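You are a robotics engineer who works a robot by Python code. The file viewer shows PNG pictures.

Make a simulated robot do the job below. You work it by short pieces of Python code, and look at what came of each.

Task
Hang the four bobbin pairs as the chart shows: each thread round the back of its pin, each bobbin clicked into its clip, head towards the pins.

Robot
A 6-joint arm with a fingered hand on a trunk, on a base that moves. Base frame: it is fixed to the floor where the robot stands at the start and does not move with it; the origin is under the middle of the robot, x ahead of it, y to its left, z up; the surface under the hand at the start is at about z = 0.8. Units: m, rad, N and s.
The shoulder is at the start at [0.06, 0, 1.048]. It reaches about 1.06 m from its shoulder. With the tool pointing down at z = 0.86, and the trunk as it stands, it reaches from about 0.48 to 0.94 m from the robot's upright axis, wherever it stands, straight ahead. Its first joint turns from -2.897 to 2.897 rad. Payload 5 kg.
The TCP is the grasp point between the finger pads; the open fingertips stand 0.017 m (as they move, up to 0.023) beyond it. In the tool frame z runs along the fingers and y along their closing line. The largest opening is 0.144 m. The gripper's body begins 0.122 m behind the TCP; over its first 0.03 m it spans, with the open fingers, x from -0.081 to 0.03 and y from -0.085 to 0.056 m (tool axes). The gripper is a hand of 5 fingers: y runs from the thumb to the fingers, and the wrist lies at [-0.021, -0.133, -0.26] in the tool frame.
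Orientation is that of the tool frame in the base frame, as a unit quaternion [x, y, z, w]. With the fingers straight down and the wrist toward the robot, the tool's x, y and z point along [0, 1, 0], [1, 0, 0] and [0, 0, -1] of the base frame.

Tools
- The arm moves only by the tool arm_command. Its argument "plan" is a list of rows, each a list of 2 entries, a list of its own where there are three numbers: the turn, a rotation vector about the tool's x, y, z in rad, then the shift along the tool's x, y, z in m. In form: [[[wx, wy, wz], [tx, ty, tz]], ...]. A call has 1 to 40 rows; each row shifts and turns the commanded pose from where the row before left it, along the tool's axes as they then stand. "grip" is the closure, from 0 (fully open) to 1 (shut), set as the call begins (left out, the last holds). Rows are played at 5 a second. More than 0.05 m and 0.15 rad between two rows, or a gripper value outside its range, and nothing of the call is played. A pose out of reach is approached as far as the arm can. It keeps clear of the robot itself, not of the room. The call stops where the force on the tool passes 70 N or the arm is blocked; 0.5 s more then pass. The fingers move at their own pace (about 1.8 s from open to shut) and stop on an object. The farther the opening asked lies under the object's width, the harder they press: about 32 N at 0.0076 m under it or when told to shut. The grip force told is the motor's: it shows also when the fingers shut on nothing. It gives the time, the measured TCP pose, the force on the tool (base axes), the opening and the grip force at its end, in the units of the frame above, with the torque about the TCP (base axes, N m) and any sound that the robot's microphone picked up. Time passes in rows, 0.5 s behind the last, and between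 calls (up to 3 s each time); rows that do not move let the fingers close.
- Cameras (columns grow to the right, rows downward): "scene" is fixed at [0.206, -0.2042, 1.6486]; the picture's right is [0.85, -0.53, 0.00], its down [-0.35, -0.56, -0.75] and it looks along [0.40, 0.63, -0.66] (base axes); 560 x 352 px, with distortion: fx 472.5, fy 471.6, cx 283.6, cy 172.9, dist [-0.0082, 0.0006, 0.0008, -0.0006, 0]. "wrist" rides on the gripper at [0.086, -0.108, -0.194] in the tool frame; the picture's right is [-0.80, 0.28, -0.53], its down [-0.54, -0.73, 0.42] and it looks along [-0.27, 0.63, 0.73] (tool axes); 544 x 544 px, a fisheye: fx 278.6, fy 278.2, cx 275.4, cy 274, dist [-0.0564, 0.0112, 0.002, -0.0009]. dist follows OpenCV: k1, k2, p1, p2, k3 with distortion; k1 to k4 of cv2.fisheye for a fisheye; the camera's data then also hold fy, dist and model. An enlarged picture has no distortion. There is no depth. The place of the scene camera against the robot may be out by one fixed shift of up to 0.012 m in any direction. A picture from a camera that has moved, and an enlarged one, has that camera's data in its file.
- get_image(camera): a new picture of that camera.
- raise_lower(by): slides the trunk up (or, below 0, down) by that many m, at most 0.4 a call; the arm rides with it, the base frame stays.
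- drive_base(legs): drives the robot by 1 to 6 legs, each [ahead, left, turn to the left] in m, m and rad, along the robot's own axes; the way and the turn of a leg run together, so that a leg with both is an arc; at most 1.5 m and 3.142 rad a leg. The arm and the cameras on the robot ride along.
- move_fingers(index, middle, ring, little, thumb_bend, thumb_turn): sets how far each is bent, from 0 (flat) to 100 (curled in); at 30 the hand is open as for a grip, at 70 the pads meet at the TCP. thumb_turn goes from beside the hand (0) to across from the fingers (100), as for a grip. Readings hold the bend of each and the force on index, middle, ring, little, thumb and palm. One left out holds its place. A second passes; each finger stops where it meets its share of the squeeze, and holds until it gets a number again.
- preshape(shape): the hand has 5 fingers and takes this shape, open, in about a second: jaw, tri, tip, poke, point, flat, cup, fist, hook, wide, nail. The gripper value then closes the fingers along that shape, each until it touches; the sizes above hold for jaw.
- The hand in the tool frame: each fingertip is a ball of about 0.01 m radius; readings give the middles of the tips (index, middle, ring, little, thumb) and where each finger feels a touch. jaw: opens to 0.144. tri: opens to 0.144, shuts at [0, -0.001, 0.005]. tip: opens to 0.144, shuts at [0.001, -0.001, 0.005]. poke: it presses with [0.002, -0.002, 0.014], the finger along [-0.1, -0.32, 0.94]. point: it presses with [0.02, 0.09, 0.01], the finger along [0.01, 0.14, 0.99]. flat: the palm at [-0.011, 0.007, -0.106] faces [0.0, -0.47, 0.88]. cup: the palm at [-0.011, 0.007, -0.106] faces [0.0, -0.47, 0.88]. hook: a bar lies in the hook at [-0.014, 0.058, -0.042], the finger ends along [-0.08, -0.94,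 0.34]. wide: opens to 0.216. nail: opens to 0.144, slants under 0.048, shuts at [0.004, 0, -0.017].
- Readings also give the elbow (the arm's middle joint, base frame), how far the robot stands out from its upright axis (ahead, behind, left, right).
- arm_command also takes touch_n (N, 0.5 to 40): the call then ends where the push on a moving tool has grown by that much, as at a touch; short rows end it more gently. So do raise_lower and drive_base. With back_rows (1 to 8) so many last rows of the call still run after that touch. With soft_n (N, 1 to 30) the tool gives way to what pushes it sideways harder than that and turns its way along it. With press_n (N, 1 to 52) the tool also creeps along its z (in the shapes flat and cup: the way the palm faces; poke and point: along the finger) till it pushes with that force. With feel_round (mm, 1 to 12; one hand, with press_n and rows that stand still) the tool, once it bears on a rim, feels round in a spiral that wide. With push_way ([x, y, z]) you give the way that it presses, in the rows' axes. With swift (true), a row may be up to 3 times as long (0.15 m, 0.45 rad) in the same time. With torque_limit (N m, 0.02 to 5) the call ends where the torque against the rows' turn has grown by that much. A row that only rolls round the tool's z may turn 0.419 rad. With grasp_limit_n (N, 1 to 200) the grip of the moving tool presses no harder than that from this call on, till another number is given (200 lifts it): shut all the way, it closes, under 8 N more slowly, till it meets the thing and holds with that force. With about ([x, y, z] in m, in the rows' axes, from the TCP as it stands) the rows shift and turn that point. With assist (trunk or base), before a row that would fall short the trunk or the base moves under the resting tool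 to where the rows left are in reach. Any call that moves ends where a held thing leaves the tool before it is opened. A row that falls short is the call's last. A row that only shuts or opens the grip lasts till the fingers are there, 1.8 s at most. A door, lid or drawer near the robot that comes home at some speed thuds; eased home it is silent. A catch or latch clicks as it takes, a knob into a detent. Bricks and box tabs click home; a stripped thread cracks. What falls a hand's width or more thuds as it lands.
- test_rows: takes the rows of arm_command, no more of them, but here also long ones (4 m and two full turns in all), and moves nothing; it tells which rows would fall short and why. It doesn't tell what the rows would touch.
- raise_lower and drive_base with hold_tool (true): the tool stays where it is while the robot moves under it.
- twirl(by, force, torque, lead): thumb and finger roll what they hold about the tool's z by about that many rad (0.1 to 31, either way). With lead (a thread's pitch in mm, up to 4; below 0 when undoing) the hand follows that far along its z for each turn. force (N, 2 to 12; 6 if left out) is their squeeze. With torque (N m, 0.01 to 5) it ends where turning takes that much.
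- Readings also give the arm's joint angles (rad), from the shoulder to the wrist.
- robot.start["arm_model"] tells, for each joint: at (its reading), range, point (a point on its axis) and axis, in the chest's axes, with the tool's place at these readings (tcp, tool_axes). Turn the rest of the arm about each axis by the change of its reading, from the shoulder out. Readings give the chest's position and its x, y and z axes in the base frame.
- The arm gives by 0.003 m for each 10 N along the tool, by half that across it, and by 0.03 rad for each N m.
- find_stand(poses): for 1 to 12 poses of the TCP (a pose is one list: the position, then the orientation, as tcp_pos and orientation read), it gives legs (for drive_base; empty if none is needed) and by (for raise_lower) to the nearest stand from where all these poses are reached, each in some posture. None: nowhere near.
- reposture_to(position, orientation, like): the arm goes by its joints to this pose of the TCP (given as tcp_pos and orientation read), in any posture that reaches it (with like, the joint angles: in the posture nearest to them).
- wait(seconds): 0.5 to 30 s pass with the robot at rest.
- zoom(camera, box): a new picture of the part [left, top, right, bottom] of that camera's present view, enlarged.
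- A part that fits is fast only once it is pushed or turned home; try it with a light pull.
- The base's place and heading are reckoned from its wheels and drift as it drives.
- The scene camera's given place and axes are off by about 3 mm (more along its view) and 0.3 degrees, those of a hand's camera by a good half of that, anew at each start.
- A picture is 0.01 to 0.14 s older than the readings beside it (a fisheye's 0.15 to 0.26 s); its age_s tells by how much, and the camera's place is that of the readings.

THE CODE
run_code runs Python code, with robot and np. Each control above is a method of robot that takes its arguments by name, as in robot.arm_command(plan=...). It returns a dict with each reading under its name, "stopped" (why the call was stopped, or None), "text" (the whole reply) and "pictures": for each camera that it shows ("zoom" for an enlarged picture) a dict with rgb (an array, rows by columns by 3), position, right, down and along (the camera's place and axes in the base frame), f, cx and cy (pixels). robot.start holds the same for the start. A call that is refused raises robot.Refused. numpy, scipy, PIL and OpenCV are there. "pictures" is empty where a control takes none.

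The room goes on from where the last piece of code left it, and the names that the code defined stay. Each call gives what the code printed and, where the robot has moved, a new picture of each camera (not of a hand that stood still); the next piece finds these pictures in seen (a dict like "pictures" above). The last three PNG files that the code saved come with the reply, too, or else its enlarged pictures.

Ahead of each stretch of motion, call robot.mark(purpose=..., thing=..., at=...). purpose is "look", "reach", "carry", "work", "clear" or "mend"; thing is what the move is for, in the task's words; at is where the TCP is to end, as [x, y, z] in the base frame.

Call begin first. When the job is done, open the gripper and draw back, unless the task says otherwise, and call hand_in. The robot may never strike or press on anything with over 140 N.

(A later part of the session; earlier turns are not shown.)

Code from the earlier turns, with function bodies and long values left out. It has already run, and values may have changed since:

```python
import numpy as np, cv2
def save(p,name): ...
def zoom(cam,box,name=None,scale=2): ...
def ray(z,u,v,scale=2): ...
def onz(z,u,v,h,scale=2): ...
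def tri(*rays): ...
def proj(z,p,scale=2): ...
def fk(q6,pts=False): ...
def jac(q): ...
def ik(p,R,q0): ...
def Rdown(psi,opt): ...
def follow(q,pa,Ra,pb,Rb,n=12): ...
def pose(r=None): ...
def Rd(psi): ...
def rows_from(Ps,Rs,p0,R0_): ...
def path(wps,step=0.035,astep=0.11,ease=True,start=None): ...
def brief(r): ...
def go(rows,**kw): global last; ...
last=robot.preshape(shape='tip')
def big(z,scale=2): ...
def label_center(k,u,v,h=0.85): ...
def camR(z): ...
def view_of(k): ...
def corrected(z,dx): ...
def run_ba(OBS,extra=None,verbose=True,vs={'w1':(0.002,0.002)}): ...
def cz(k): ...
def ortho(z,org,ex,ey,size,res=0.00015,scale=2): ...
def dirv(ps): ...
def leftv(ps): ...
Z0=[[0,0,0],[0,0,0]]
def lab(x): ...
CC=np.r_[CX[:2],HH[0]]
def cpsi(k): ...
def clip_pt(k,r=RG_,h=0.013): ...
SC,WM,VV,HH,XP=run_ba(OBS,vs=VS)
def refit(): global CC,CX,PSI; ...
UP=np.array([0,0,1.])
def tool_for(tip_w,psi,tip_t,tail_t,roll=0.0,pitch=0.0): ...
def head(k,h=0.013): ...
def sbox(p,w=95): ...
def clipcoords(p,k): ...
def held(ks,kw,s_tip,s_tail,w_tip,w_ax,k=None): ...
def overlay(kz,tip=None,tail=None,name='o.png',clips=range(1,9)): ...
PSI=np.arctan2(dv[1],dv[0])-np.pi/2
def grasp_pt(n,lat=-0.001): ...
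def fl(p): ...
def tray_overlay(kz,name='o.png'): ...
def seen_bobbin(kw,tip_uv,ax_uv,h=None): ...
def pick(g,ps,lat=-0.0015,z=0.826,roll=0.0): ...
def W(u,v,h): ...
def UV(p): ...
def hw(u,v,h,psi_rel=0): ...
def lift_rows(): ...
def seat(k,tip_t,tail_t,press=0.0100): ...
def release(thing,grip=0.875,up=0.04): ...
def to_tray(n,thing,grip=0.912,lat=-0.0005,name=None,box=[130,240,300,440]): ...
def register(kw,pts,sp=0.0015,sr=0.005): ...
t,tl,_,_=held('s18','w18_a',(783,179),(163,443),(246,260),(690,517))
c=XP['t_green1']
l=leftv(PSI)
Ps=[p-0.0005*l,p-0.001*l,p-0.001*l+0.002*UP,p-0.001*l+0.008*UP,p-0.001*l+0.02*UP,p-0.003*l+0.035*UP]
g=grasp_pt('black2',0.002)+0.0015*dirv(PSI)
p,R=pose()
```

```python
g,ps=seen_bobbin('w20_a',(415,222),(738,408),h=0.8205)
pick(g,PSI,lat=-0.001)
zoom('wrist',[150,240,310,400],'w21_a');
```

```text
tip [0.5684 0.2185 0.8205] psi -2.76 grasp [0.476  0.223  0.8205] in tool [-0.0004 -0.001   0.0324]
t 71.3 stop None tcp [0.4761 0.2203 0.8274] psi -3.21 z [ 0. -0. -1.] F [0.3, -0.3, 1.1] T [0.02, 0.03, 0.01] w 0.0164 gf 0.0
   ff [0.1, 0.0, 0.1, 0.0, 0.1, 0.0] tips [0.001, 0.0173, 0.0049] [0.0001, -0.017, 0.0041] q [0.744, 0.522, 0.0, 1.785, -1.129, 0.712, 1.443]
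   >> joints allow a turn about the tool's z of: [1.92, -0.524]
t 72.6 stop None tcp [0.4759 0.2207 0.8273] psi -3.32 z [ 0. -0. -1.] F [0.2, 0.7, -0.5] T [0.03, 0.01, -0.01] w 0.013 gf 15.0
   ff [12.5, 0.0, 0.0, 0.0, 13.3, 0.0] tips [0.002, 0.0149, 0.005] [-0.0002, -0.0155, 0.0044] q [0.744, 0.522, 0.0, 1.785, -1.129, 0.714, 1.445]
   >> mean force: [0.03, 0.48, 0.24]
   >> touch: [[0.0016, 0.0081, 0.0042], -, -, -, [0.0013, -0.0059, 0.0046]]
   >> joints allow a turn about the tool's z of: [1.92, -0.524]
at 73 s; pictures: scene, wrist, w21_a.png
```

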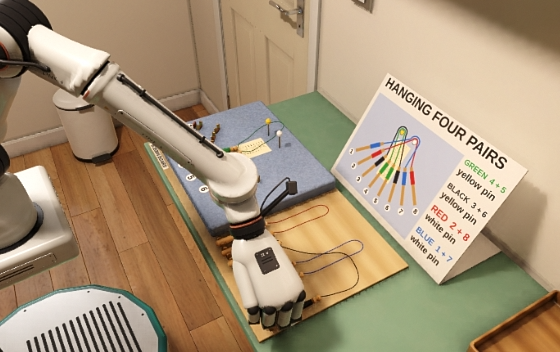

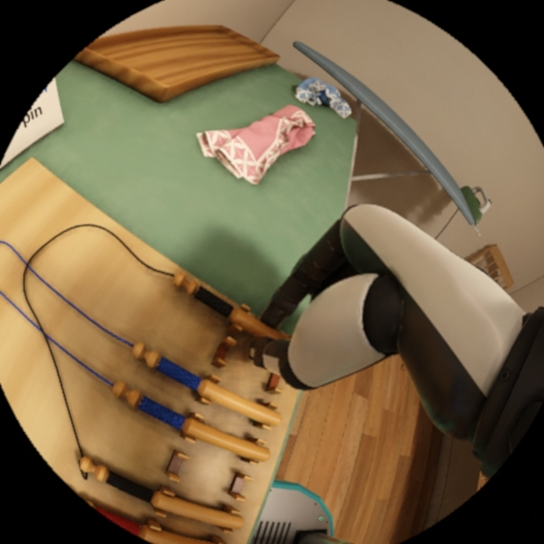

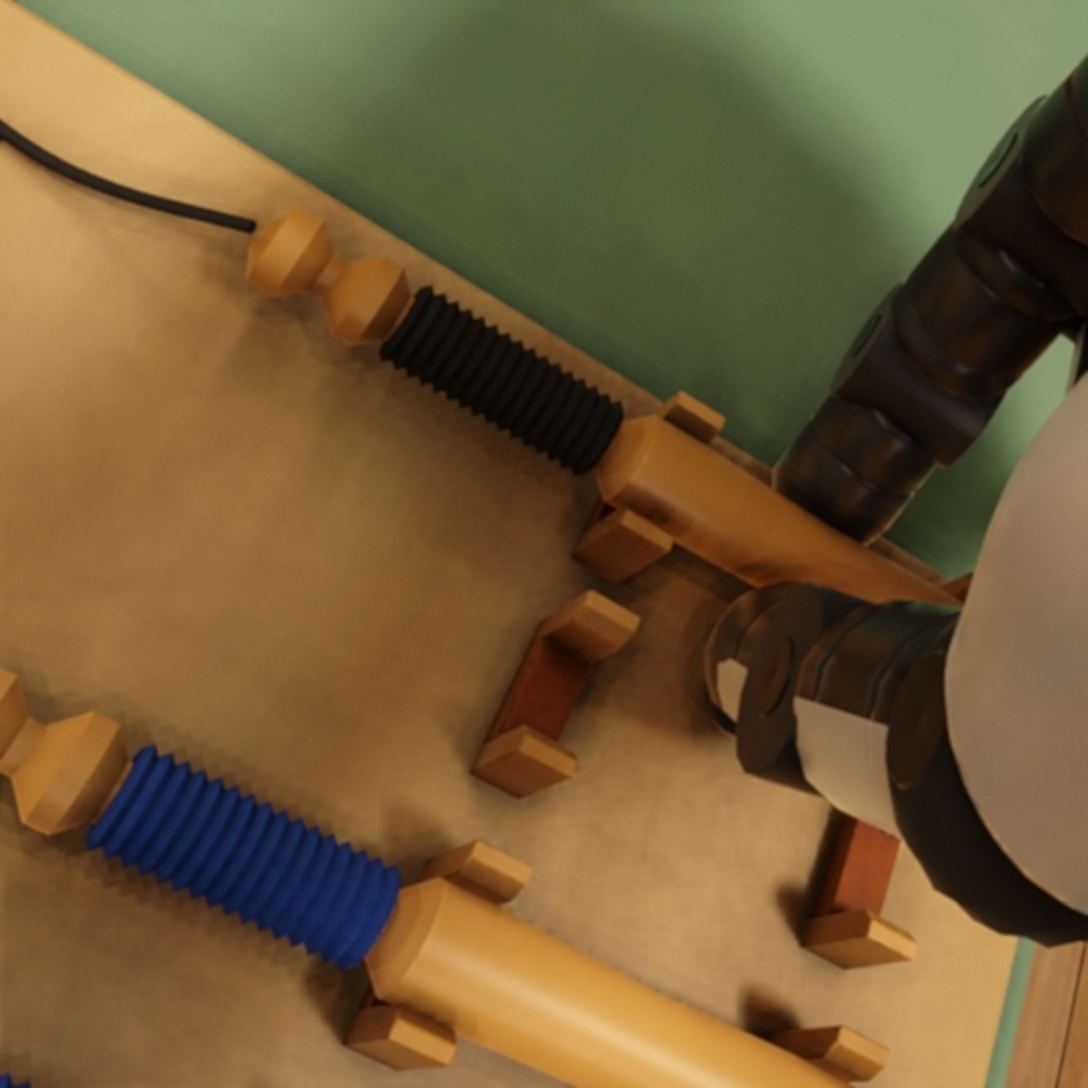

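```python
NT=np.array([0.0918,-0.0005,0.008]); NL=np.array([-0.039,0.0005,0.008])
robot.mark(purpose='carry',thing='black bobbin to clip 6',at=fl(tool_for(head(6),cpsi(6),NT,NL)[0]))
r1,st=lift_rows()
A=[hw(-0.13,-0.46,0.10),hw(-0.10,-0.39,0.22,3),hw(-0.08,-0.28,0.255,8),hw(-0.075,-0.15,0.19,14),hw(-0.088,-0.055,0.095,19),tool_for(head(6,0.036),cpsi(6),NT,NL)]
rows=r1+path(A,step=0.03,start=st); print(len(rows))
go(rows)
zoom('scene',sbox(CC-0.165*dirv(cpsi(6))+0.025*UP),'s22')
zoom('wrist',[150,240,310,400],'w22_a')
zoom('scene',[200,130,380,290],'s22b');
```

```text
28
t 78.7 stop None tcp [0.5576 0.6275 0.8901] psi 15.52 z [ 0.0042 -0.0014 -1.    ] F [0.5, -0.1, -0.5] T [0.02, 0.03, 0.0] w 0.0115 gf 14.9
   ff [13.1, 0.1, 0.0, 0.0, 13.0, 0.1] tips [0.002, 0.0149, 0.005] [0.0012, -0.0136, 0.0041] q [-0.065, 0.185, 0.0, 2.096, -1.131, 1.066, 1.641]
   >> touch: [[0.0021, 0.008, 0.0052], -, -, -, [0.0011, -0.0066, 0.0039]]
   >> joints allow a turn about the tool's z of: [2.618, -0.873]
at 79 s; pictures: scene, wrist, s22.png, w22_a.png, s22b.png
```

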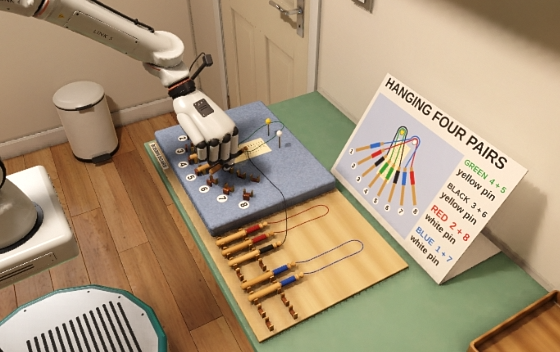

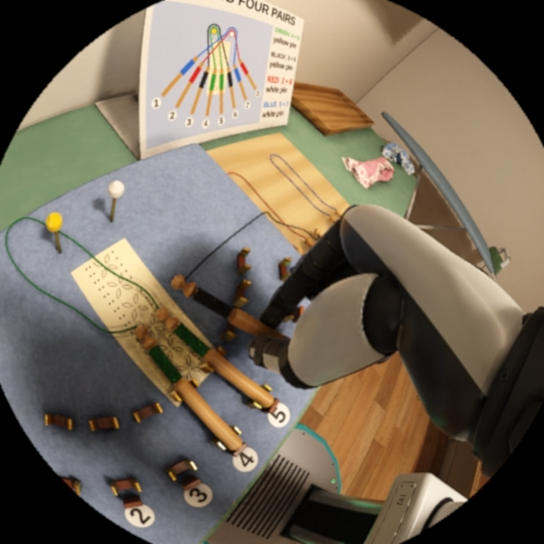

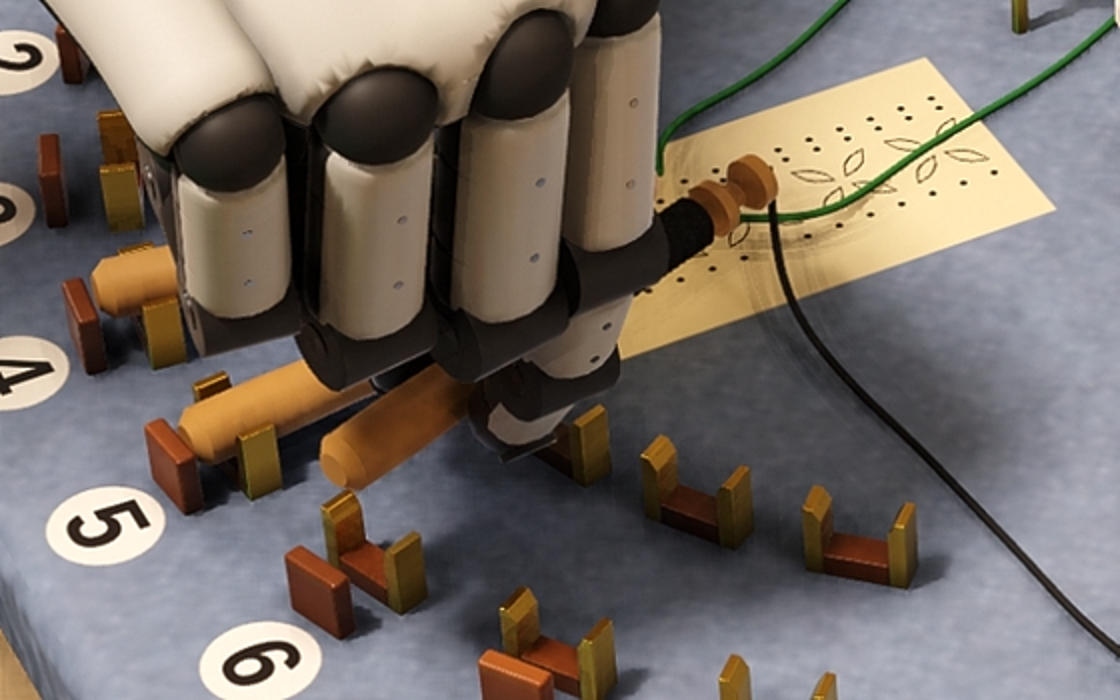

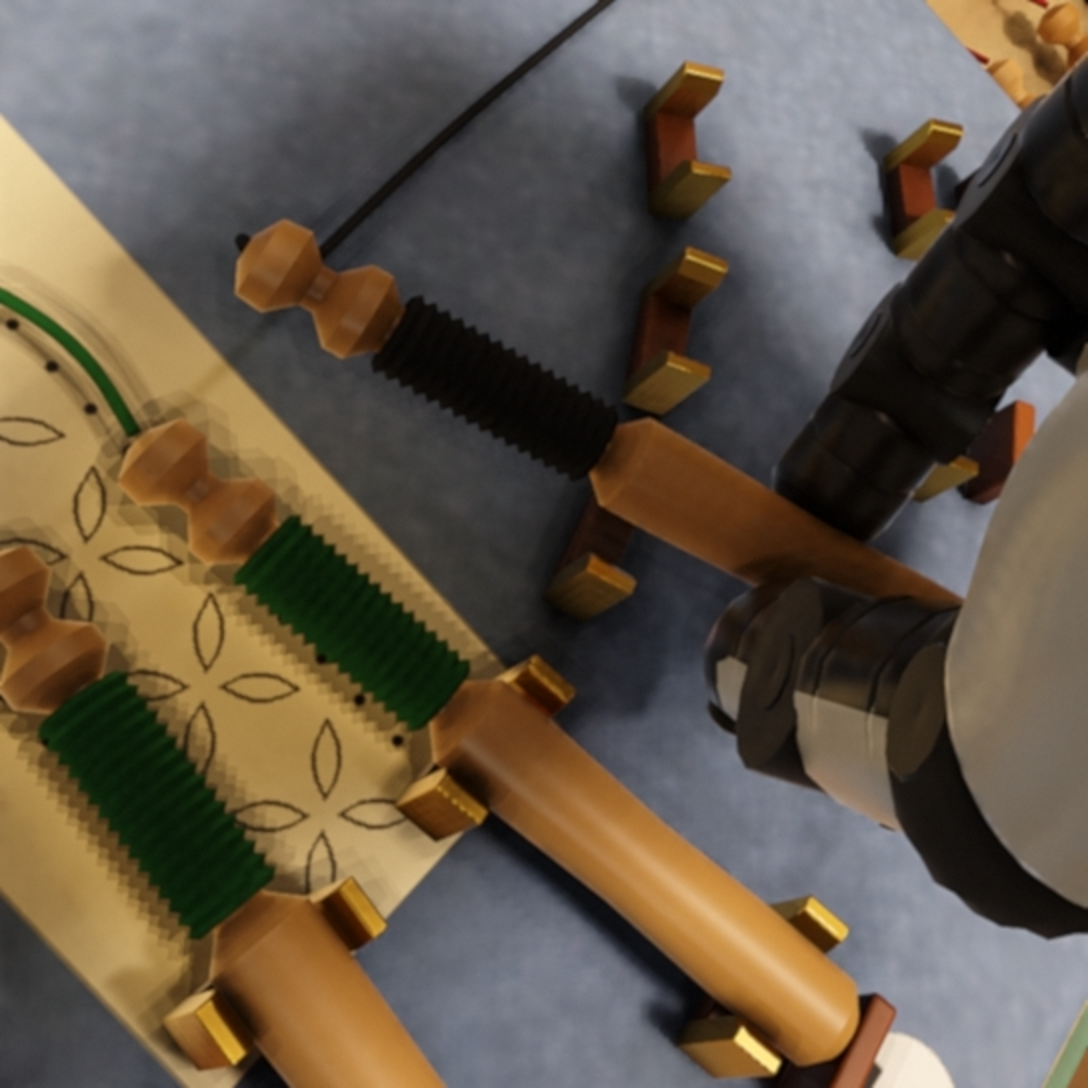

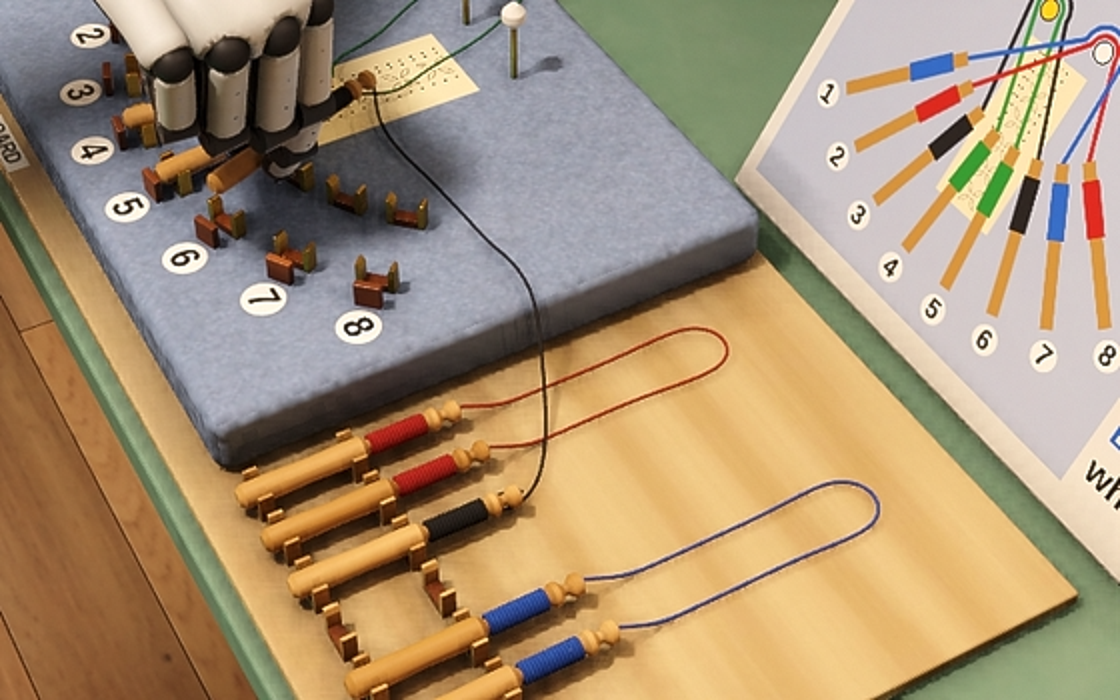

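```python
t,tl,tip_t,tail_t=held('s22','w22_a',(771,168),(334,466),(242,242),(700,507),6)
overlay('w22_a',t,tl,'o1.png'); overlay('s22',t,tl,'o2.png')
zoom('scene',[255,230,300,260],'s22c');
```

```text
tip [0.6471 0.6548 0.8835] err 0.0000 tail [0.5222 0.6173 0.8825] len 0.1305 
 tool: tip [ 0.0935 -0.0024  0.007 ] tail [-0.0369  0.0003  0.0074]
 clip (r,lat,h): tip [0.0989 0.0027 0.0369] tail [0.2294 0.0015 0.036 ]
at 79 s; pictures: o1.png, o2.png, s22c.png
```

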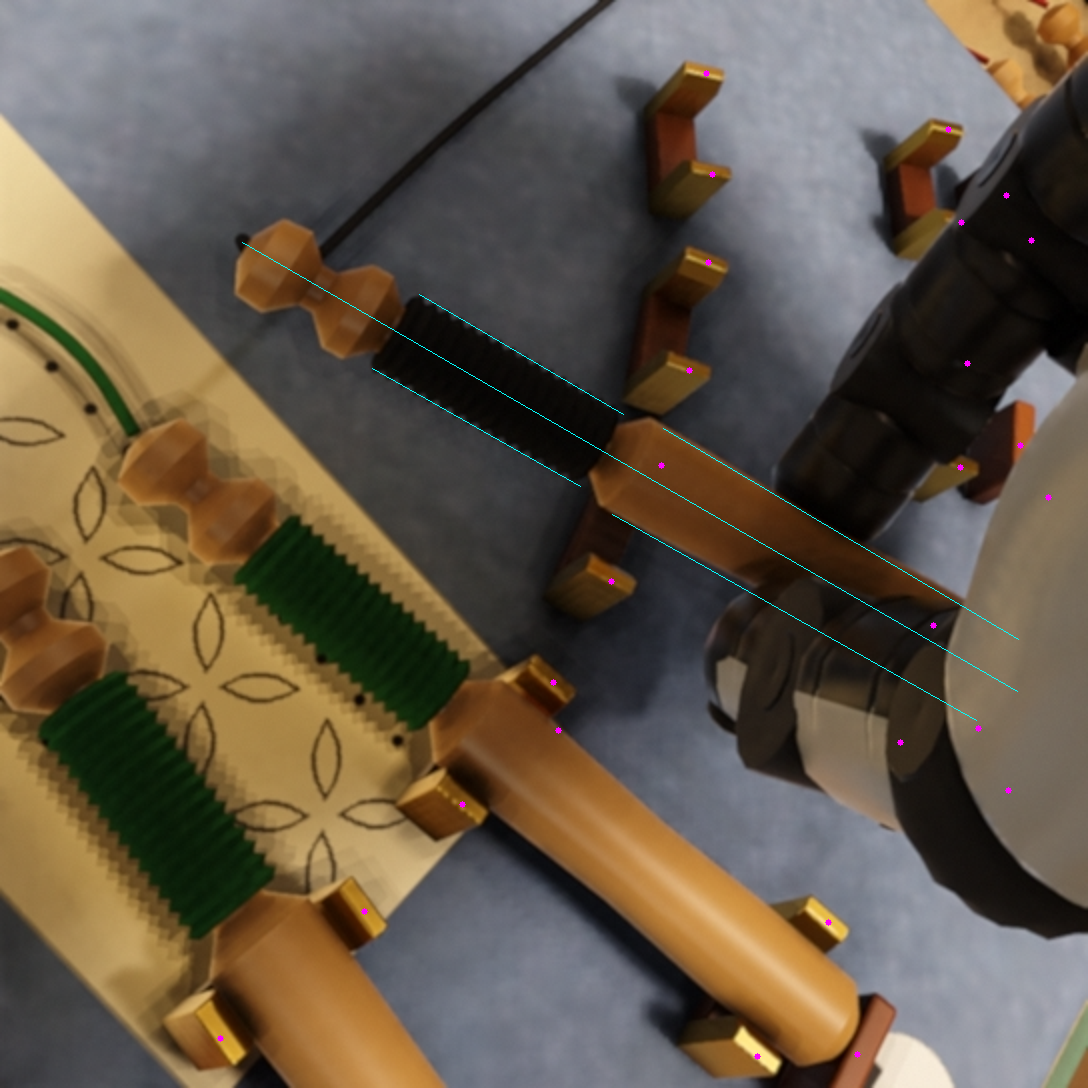

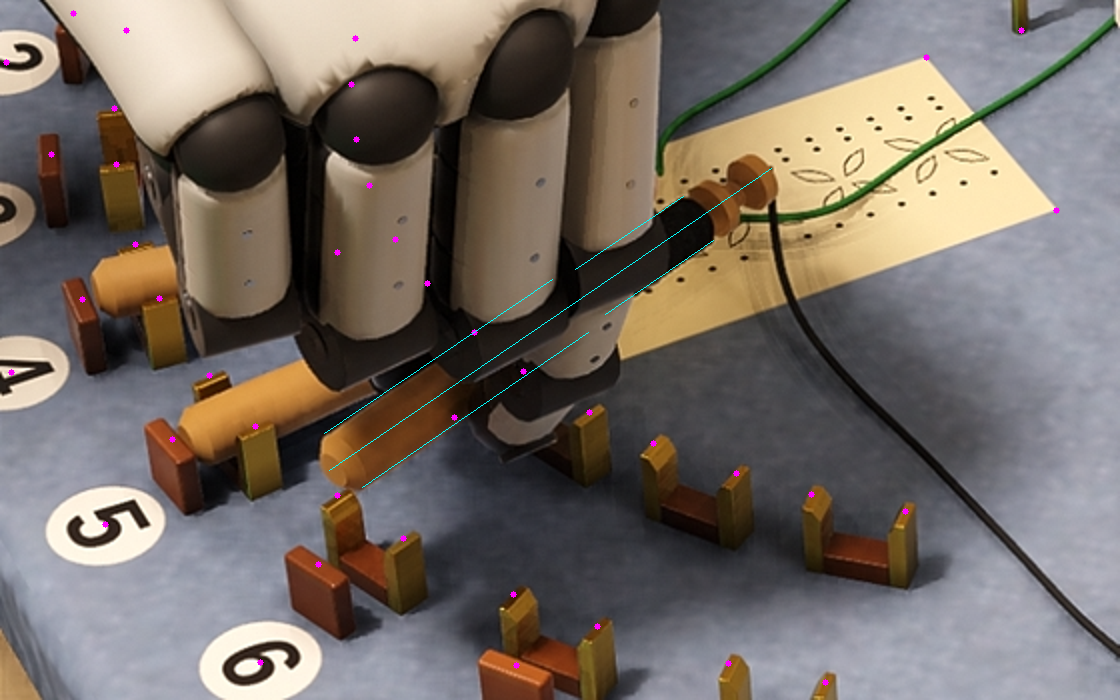

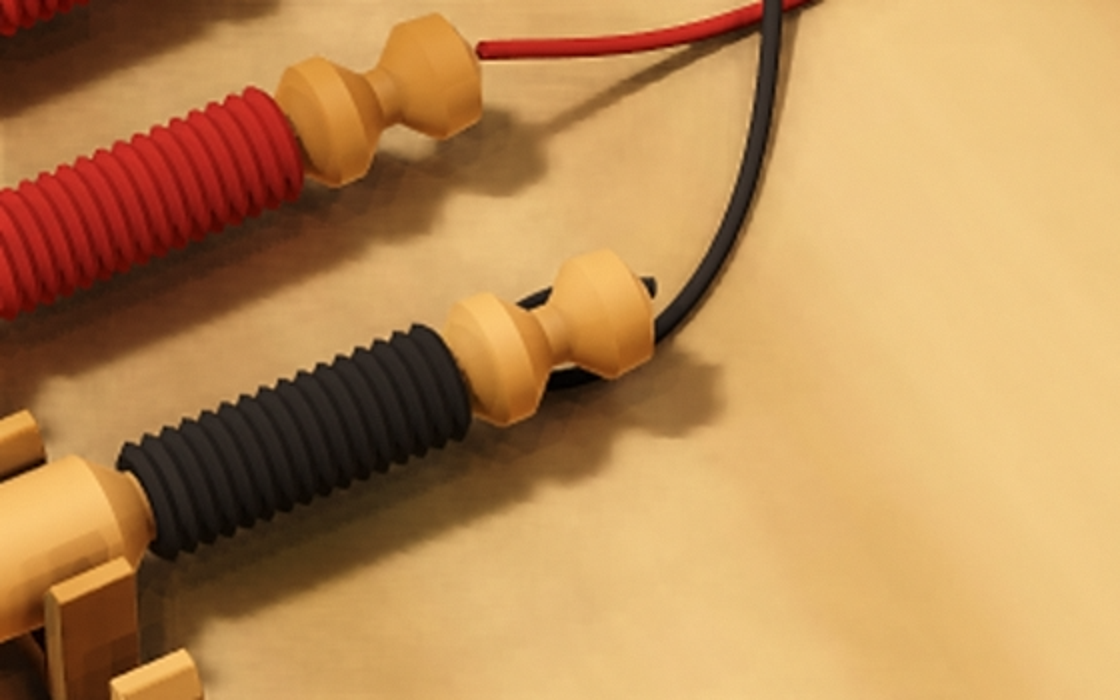

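```python
robot.mark(purpose='work',thing='black bobbin into clip 6',at=fl(tool_for(head(6),cpsi(6),tip_t,tail_t)[0]))
r=seat(6,tip_t,tail_t)
zoom('scene',sbox(CC-0.165*dirv(cpsi(6))+0.02*UP),'s23')
zoom('wrist',[150,240,310,400],'w23_a');
```

```text
t 80.8 stop None tcp [0.5565 0.6248 0.8659] psi 15.06 z [-0.0057 -0.0028 -1.    ] F [-3.1, 1.0, 11.1] T [0.07, -0.01, 0.01] w 0.0115 gf 14.9
   ff [16.4, 0.0, 0.1, 0.1, 20.3, 0.1] tips [0.002, 0.0149, 0.005] [0.0012, -0.0136, 0.0041] q [-0.059, 0.23, 0.0, 2.107, -1.148, 1.033, 1.698]
   >> touch: [[0.0026, 0.0093, 0.0073], -, -, -, [0.0037, -0.0096, 0.0086]]
   >> joints allow a turn about the tool's z of: [2.618, -0.873]
at 81 s; pictures: scene, wrist, s23.png, w23_a.png
```

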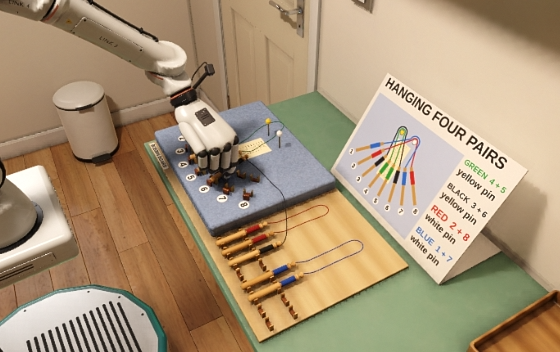

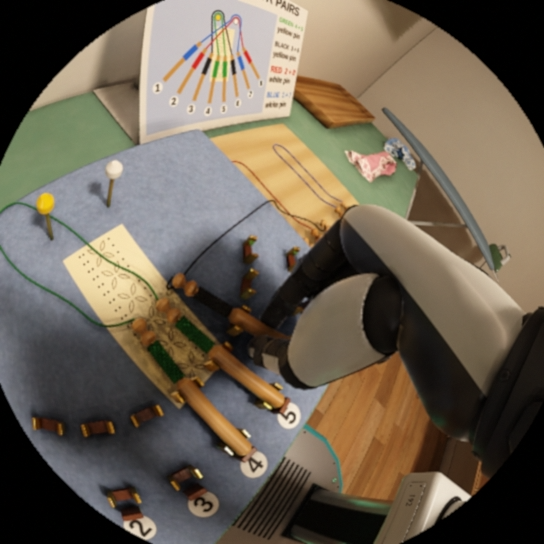

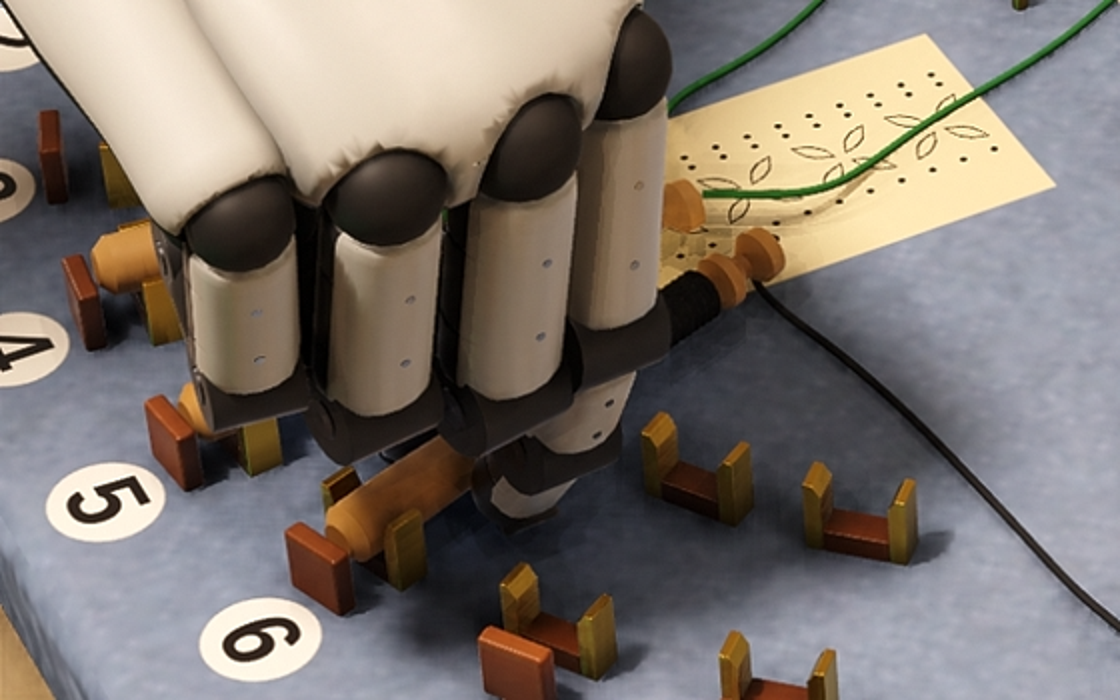

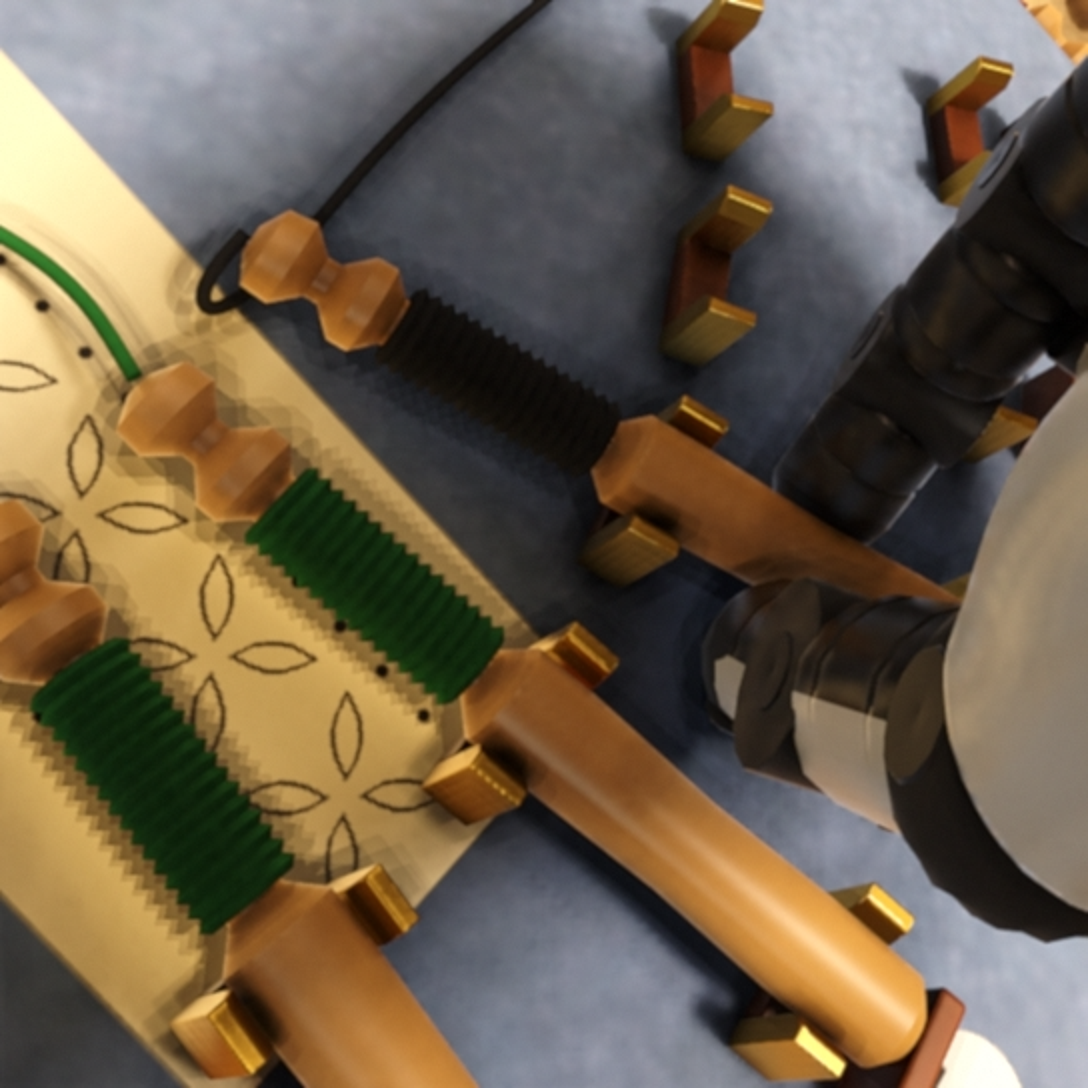

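```python
t,tl,tip_t,tail_t=held('s23','w23_a',(779,241),(338,540),(244,236),(700,502),6)
overlay('s23',t,tl,'o2.png')
```

```text
tip [0.6444 0.6499 0.8601] err 0.0006 tail [0.5188 0.6138 0.8595] len 0.1308 
 tool: tip [ 0.0915 -0.0014  0.0052] tail [-0.0393  0.0008  0.0066]
 clip (r,lat,h): tip [ 0.1029 -0.0012  0.0136] tail [ 0.2336 -0.001   0.0129]
at 81 s; pictures: o2.png
```

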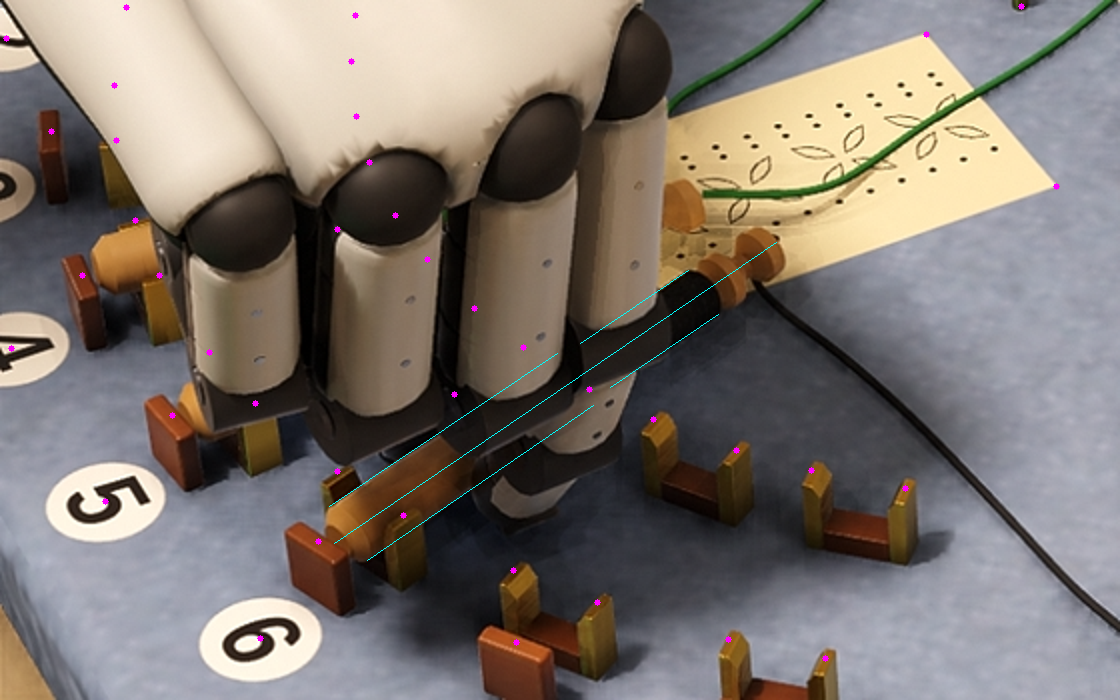

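```python
p,R=pose()
robot.mark(purpose='mend',thing='black bobbin in clip 6',at=fl(p+0.003*UP))
Ps=[p+0.001*UP,p+0.002*UP,p+0.005*UP,p+0.0075*UP]
go(rows_from(Ps,[R]*len(Ps),p,R),grip=0.885)
print(pose()[0])
zoom('wrist',[150,240,310,400],'w24_a');
```

```text
t 82.1 stop None tcp [0.5556 0.6241 0.8699] psi 15.06 z [-0.0097 -0.0033 -0.9999] F [-1.0, 0.4, -0.2] T [-0.01, 0.03, -0.03] w 0.0177 gf 0.0
   ff [0.0, 0.0, 0.0, 0.0, 0.5, 0.1] tips [0.0009, 0.0174, 0.0053] [0.0009, -0.0183, 0.0039] q [-0.058, 0.223, 0.0, 2.103, -1.143, 1.044, 1.679]
   >> touch: [-, -, -, -, [0.0012, -0.0069, 0.0054]]
   >> joints allow a turn about the tool's z of: [2.618, -0.873]
[0.5556 0.6241 0.8699]
at 82 s; pictures: scene, wrist, w24_a.png
```

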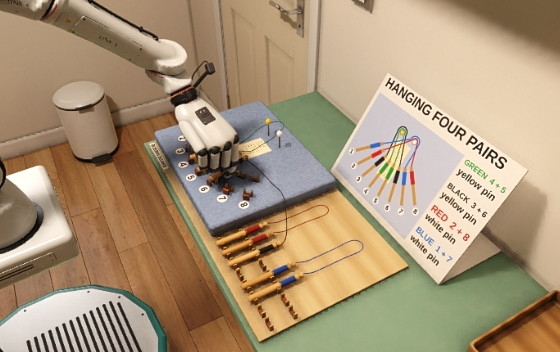

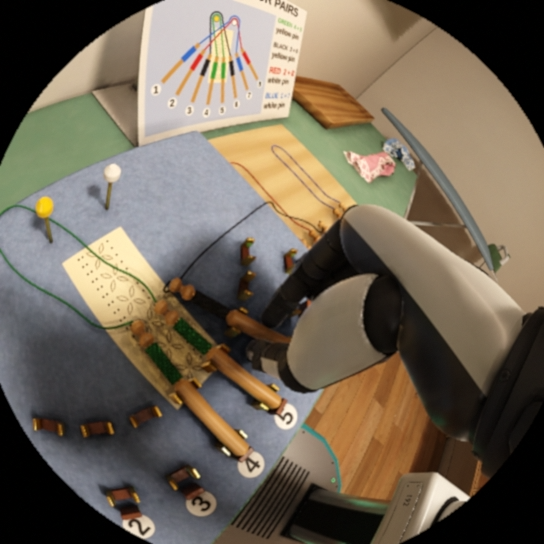

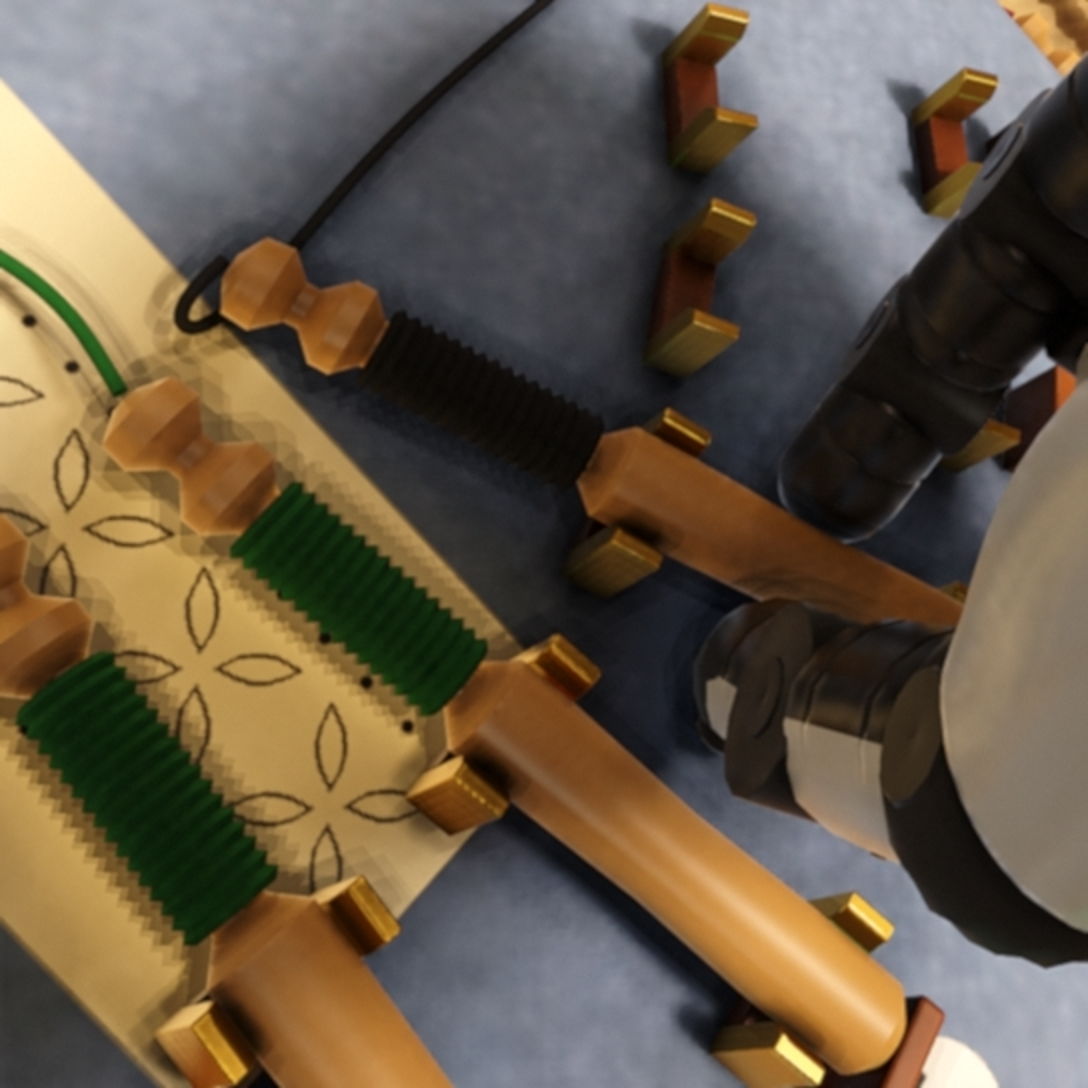

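```python
go([[[0,0,0],[0,-0.001,-0.0005]],Z0],grip=1.0,grasp_limit_n=15)
r=go([[[0,0,0],[0,0,0.002]],[[0,0,0],[0,0,0.002]],[[0,0,0],[0,0,0.0012]]],touch_n=13)
zoom('wrist',[150,240,310,400],'w24_a');
```

```text
t 83.0 stop None tcp [0.5548 0.6243 0.8702] psi 15.06 z [-0.0097 -0.0033 -0.9999] F [0.9, -2.6, 0.9] T [-0.03, 0.02, -0.04] w 0.0112 gf 15.0
   ff [13.0, 0.0, 0.0, 0.0, 10.5, 0.0] tips [0.0005, 0.0127, 0.0058] [0.0006, -0.0164, 0.0031] q [-0.061, 0.22, 0.0, 2.107, -1.143, 1.045, 1.682]
   >> touch: [[0.0004, 0.0063, 0.006], -, -, -, [0.0, -0.0073, 0.0067]]
   >> joints allow a turn about the tool's z of: [2.618, -0.873]
t 83.9 stop None tcp [0.5562 0.6243 0.8701] psi 14.93 z [-0.0077 -0.003  -1.    ] F [-1.8, -3.5, 6.3] T [0.0, -0.02, -0.01] w 0.0108 gf 15.0
   ff [15.5, 0.1, 0.0, 0.0, 13.7, 0.0] tips [0.0012, 0.0129, 0.0051] [-0.0004, -0.015, 0.0029] q [-0.061, 0.223, 0.0, 2.107, -1.147, 1.044, 1.688]
   >> touch: [[0.0006, 0.0065, 0.0055], -, -, -, [0.0001, -0.0071, 0.0061]]
   >> joints allow a turn about the tool's z of: [2.618, -0.873]
   >> heard: snap
at 84 s; pictures: scene, wrist, w24_a.png
```

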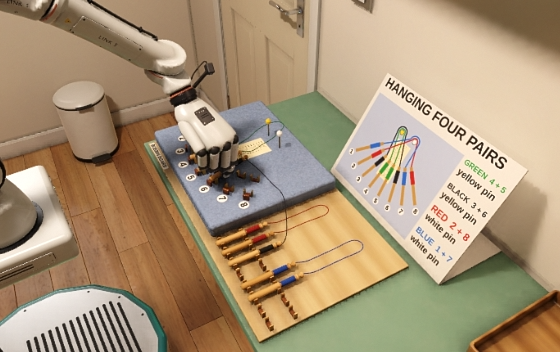

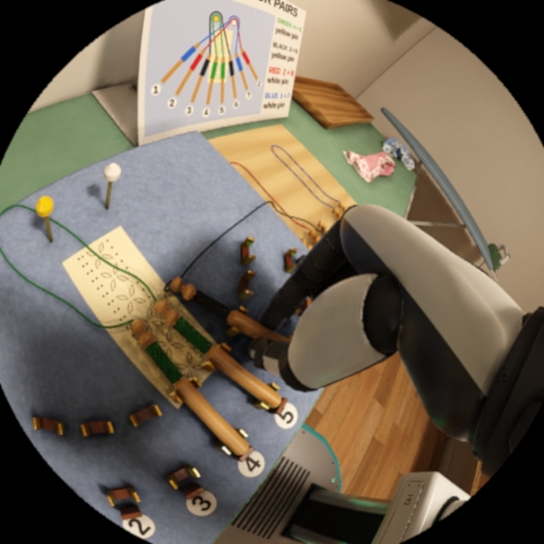

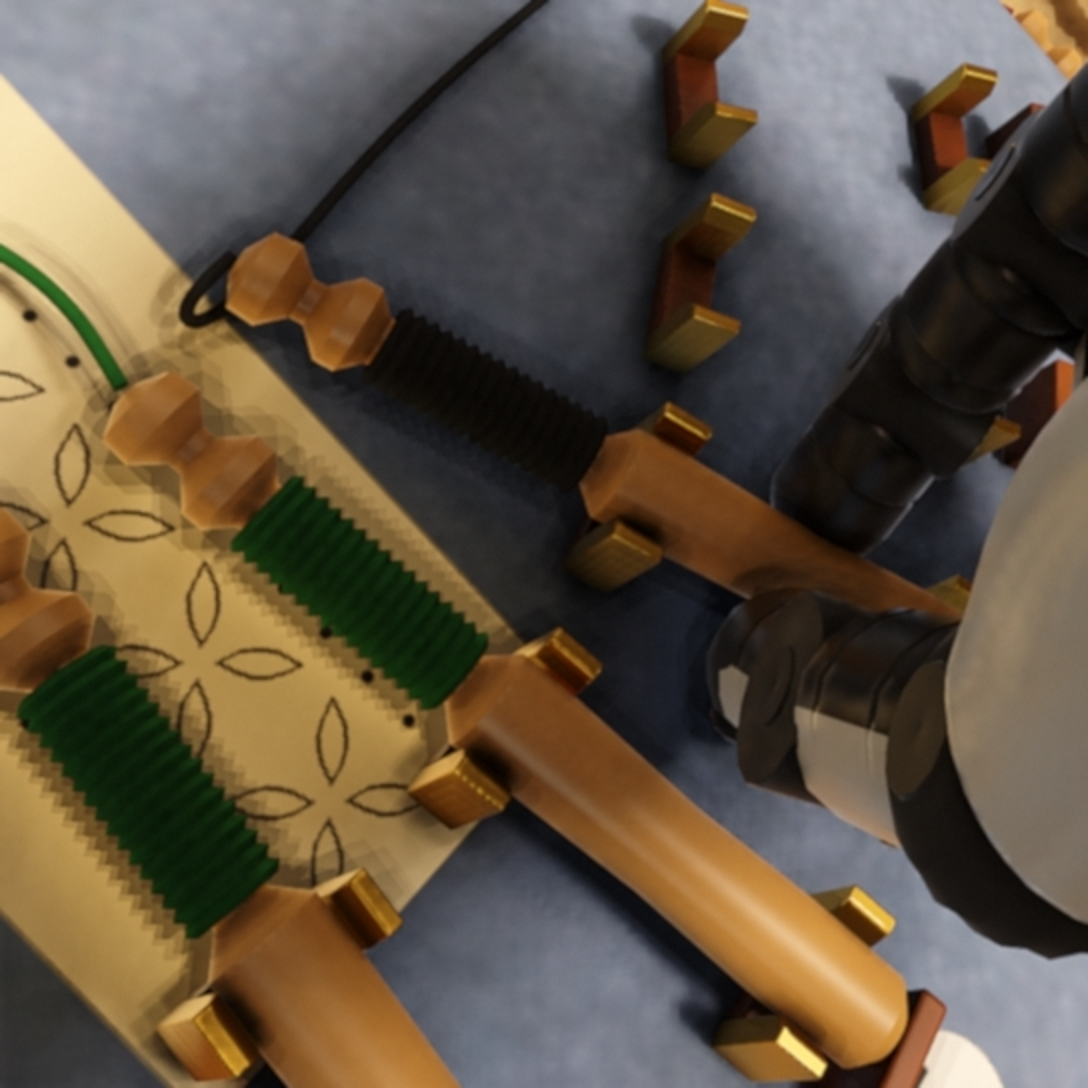

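```python
def release(thing,grip=0.875,up=0.04):
    p,R=pose(); F=np.array(last['force']); side=np.r_[np.clip(F[:2]*0.0003,-0.0012,0.0012),0]
    robot.mark(purpose='clear',thing=thing,at=fl(p+up*UP))
    Ps=[p+side+h*UP for h in (0.001,0.001,0.001,0.006,0.018,up)]
    return go(rows_from(Ps,[R]*len(Ps),p,R),grip=grip)
r=release('black bobbin in clip 6')
if 'pop' not in r['text']:
    to_tray('green1','second black bobbin',grip=0.905,lat=0.0,name='w25_a')
```

```text
t 85.6 stop None tcp [0.5552 0.6256 0.9063] psi 15.06 z [-0.0077 -0.003  -1.    ] F [0.1, -0.1, -0.4] T [0.01, 0.01, 0.01] w 0.0189 gf 0.2
   ff [0.1, 0.0, 0.0, 0.0, 0.0, 0.0] tips [0.0004, 0.0197, 0.0061] [-0.0007, -0.0198, 0.0041] q [-0.061, 0.159, 0.0, 2.079, -1.115, 1.117, 1.578]
   >> joints allow a turn about the tool's z of: [2.618, -0.873]
t 88.1 stop None tcp [0.4846 0.3855 0.8517] psi -3.44 z [-0.0019  0.0021 -1.    ] F [-0.1, -0.2, 0.4] T [0.0, -0.01, 0.01] w 0.0123 gf 0.0
   ff [0.1, 0.1, 0.0, 0.1, 0.1, 0.0] tips [0.0011, 0.0174, 0.0061] [-0.0005, -0.0177, 0.0039] q [0.461, 0.29, 0.0, 2.068, -1.173, 0.878, 1.646]
   >> joints allow a turn about the tool's z of: [2.793, -0.698]
at 88 s; pictures: scene, wrist, w25_a.png
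```

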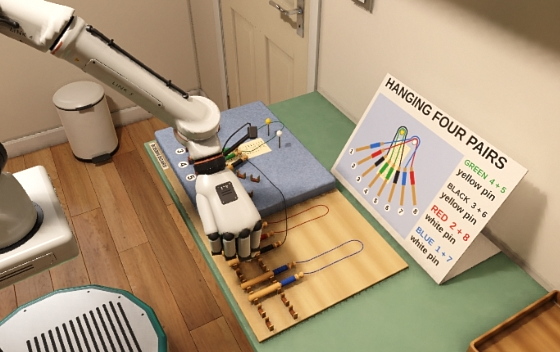

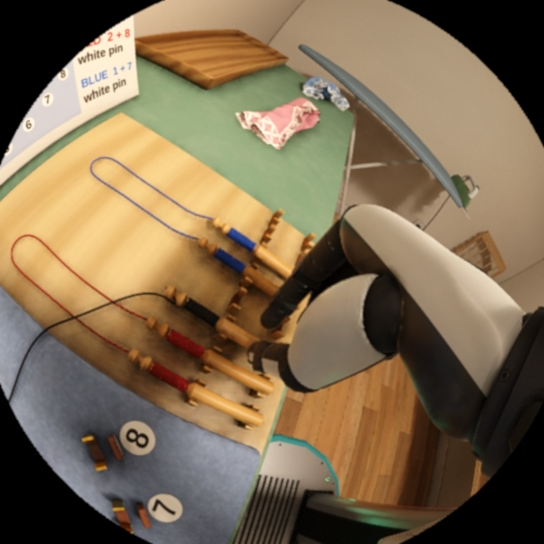

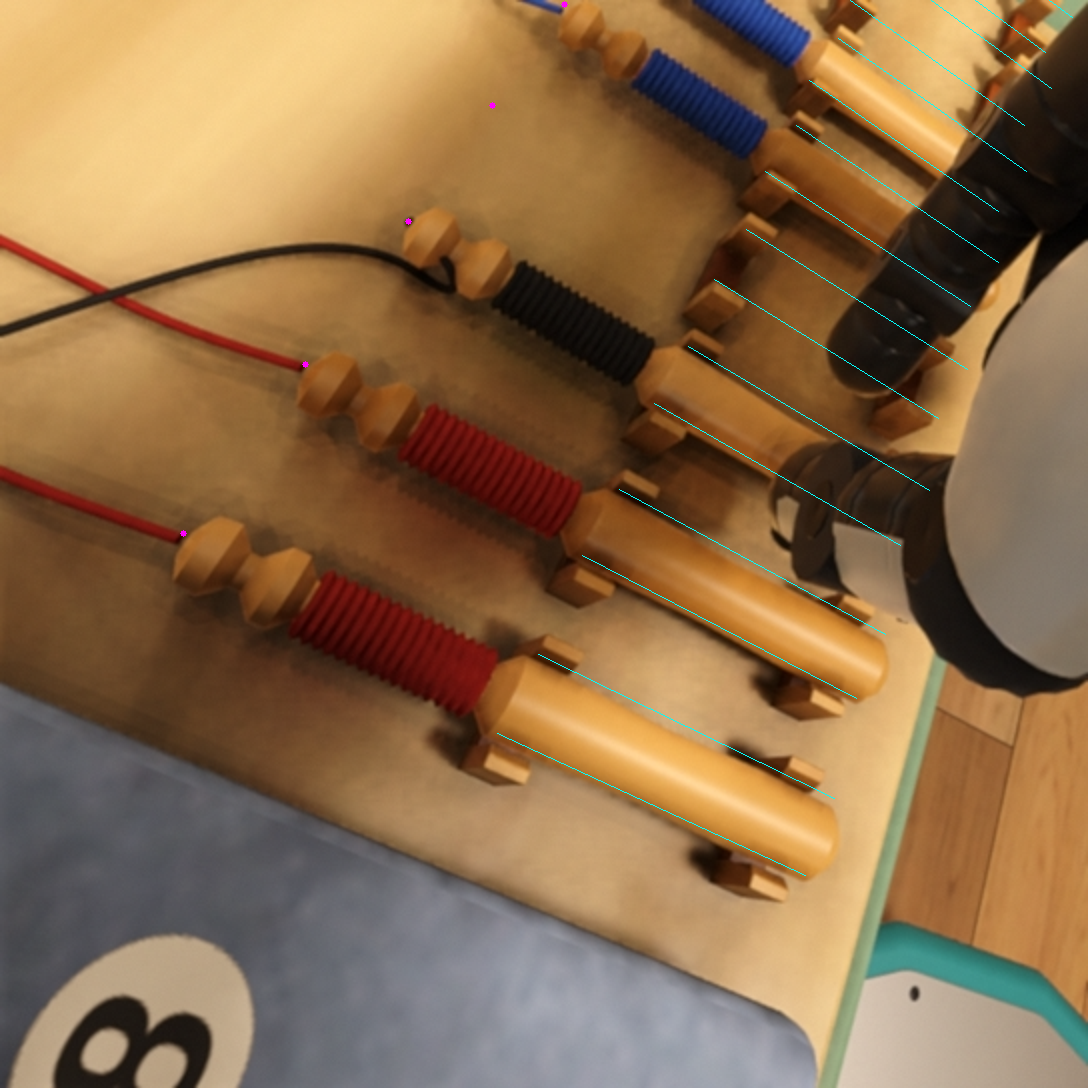

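```python
g,ps=seen_bobbin('w25_a',(409,221),(728,411),h=0.8202)
pick(g,PSI,lat=-0.0018,z=0.8276)
zoom('wrist',[150,240,310,400],'w26_a');
```

```text
tip [0.5784 0.3813 0.8202] psi -3.87 grasp [0.4861 0.3875 0.8202] in tool [ 0.0015 -0.0021  0.0315]
t 89.7 stop None tcp [0.4868 0.3854 0.8296] psi -3.44 z [-0.0019  0.0021 -1.    ] F [0.6, 0.4, 2.4] T [0.06, 0.01, 0.01] w 0.0124 gf 0.1
   ff [0.0, 0.1, 0.0, 0.0, 3.1, 0.0] tips [0.0011, 0.0174, 0.0061] [-0.0005, -0.0177, 0.0039] q [0.459, 0.333, 0.0, 2.075, -1.21, 0.845, 1.723]
   >> touch: [-, -, -, -, [0.0018, -0.0189, 0.0067]]
   >> joints allow a turn about the tool's z of: [2.793, -0.698]
t 91.1 stop None tcp [0.4868 0.386  0.8288] psi -3.44 z [-0.0019  0.0021 -1.    ] F [-1.1, 0.5, 0.9] T [0.01, 0.01, -0.01] w 0.0094 gf 14.6
   ff [13.6, 0.1, 0.0, 0.0, 13.6, 0.0] tips [0.0014, 0.0115, 0.0062] [-0.0001, -0.0157, 0.0045] q [0.457, 0.335, 0.0, 2.075, -1.211, 0.845, 1.724]
   >> mean force: [0.11, -0.37, 1.61]
   >> touch: [[0.0009, 0.0056, 0.0058], -, -, -, [-0.0007, -0.0078, 0.0061]]
   >> joints allow a turn about the tool's z of: [2.793, -0.698]
at 91 s; pictures: scene, wrist, w26_a.png
```

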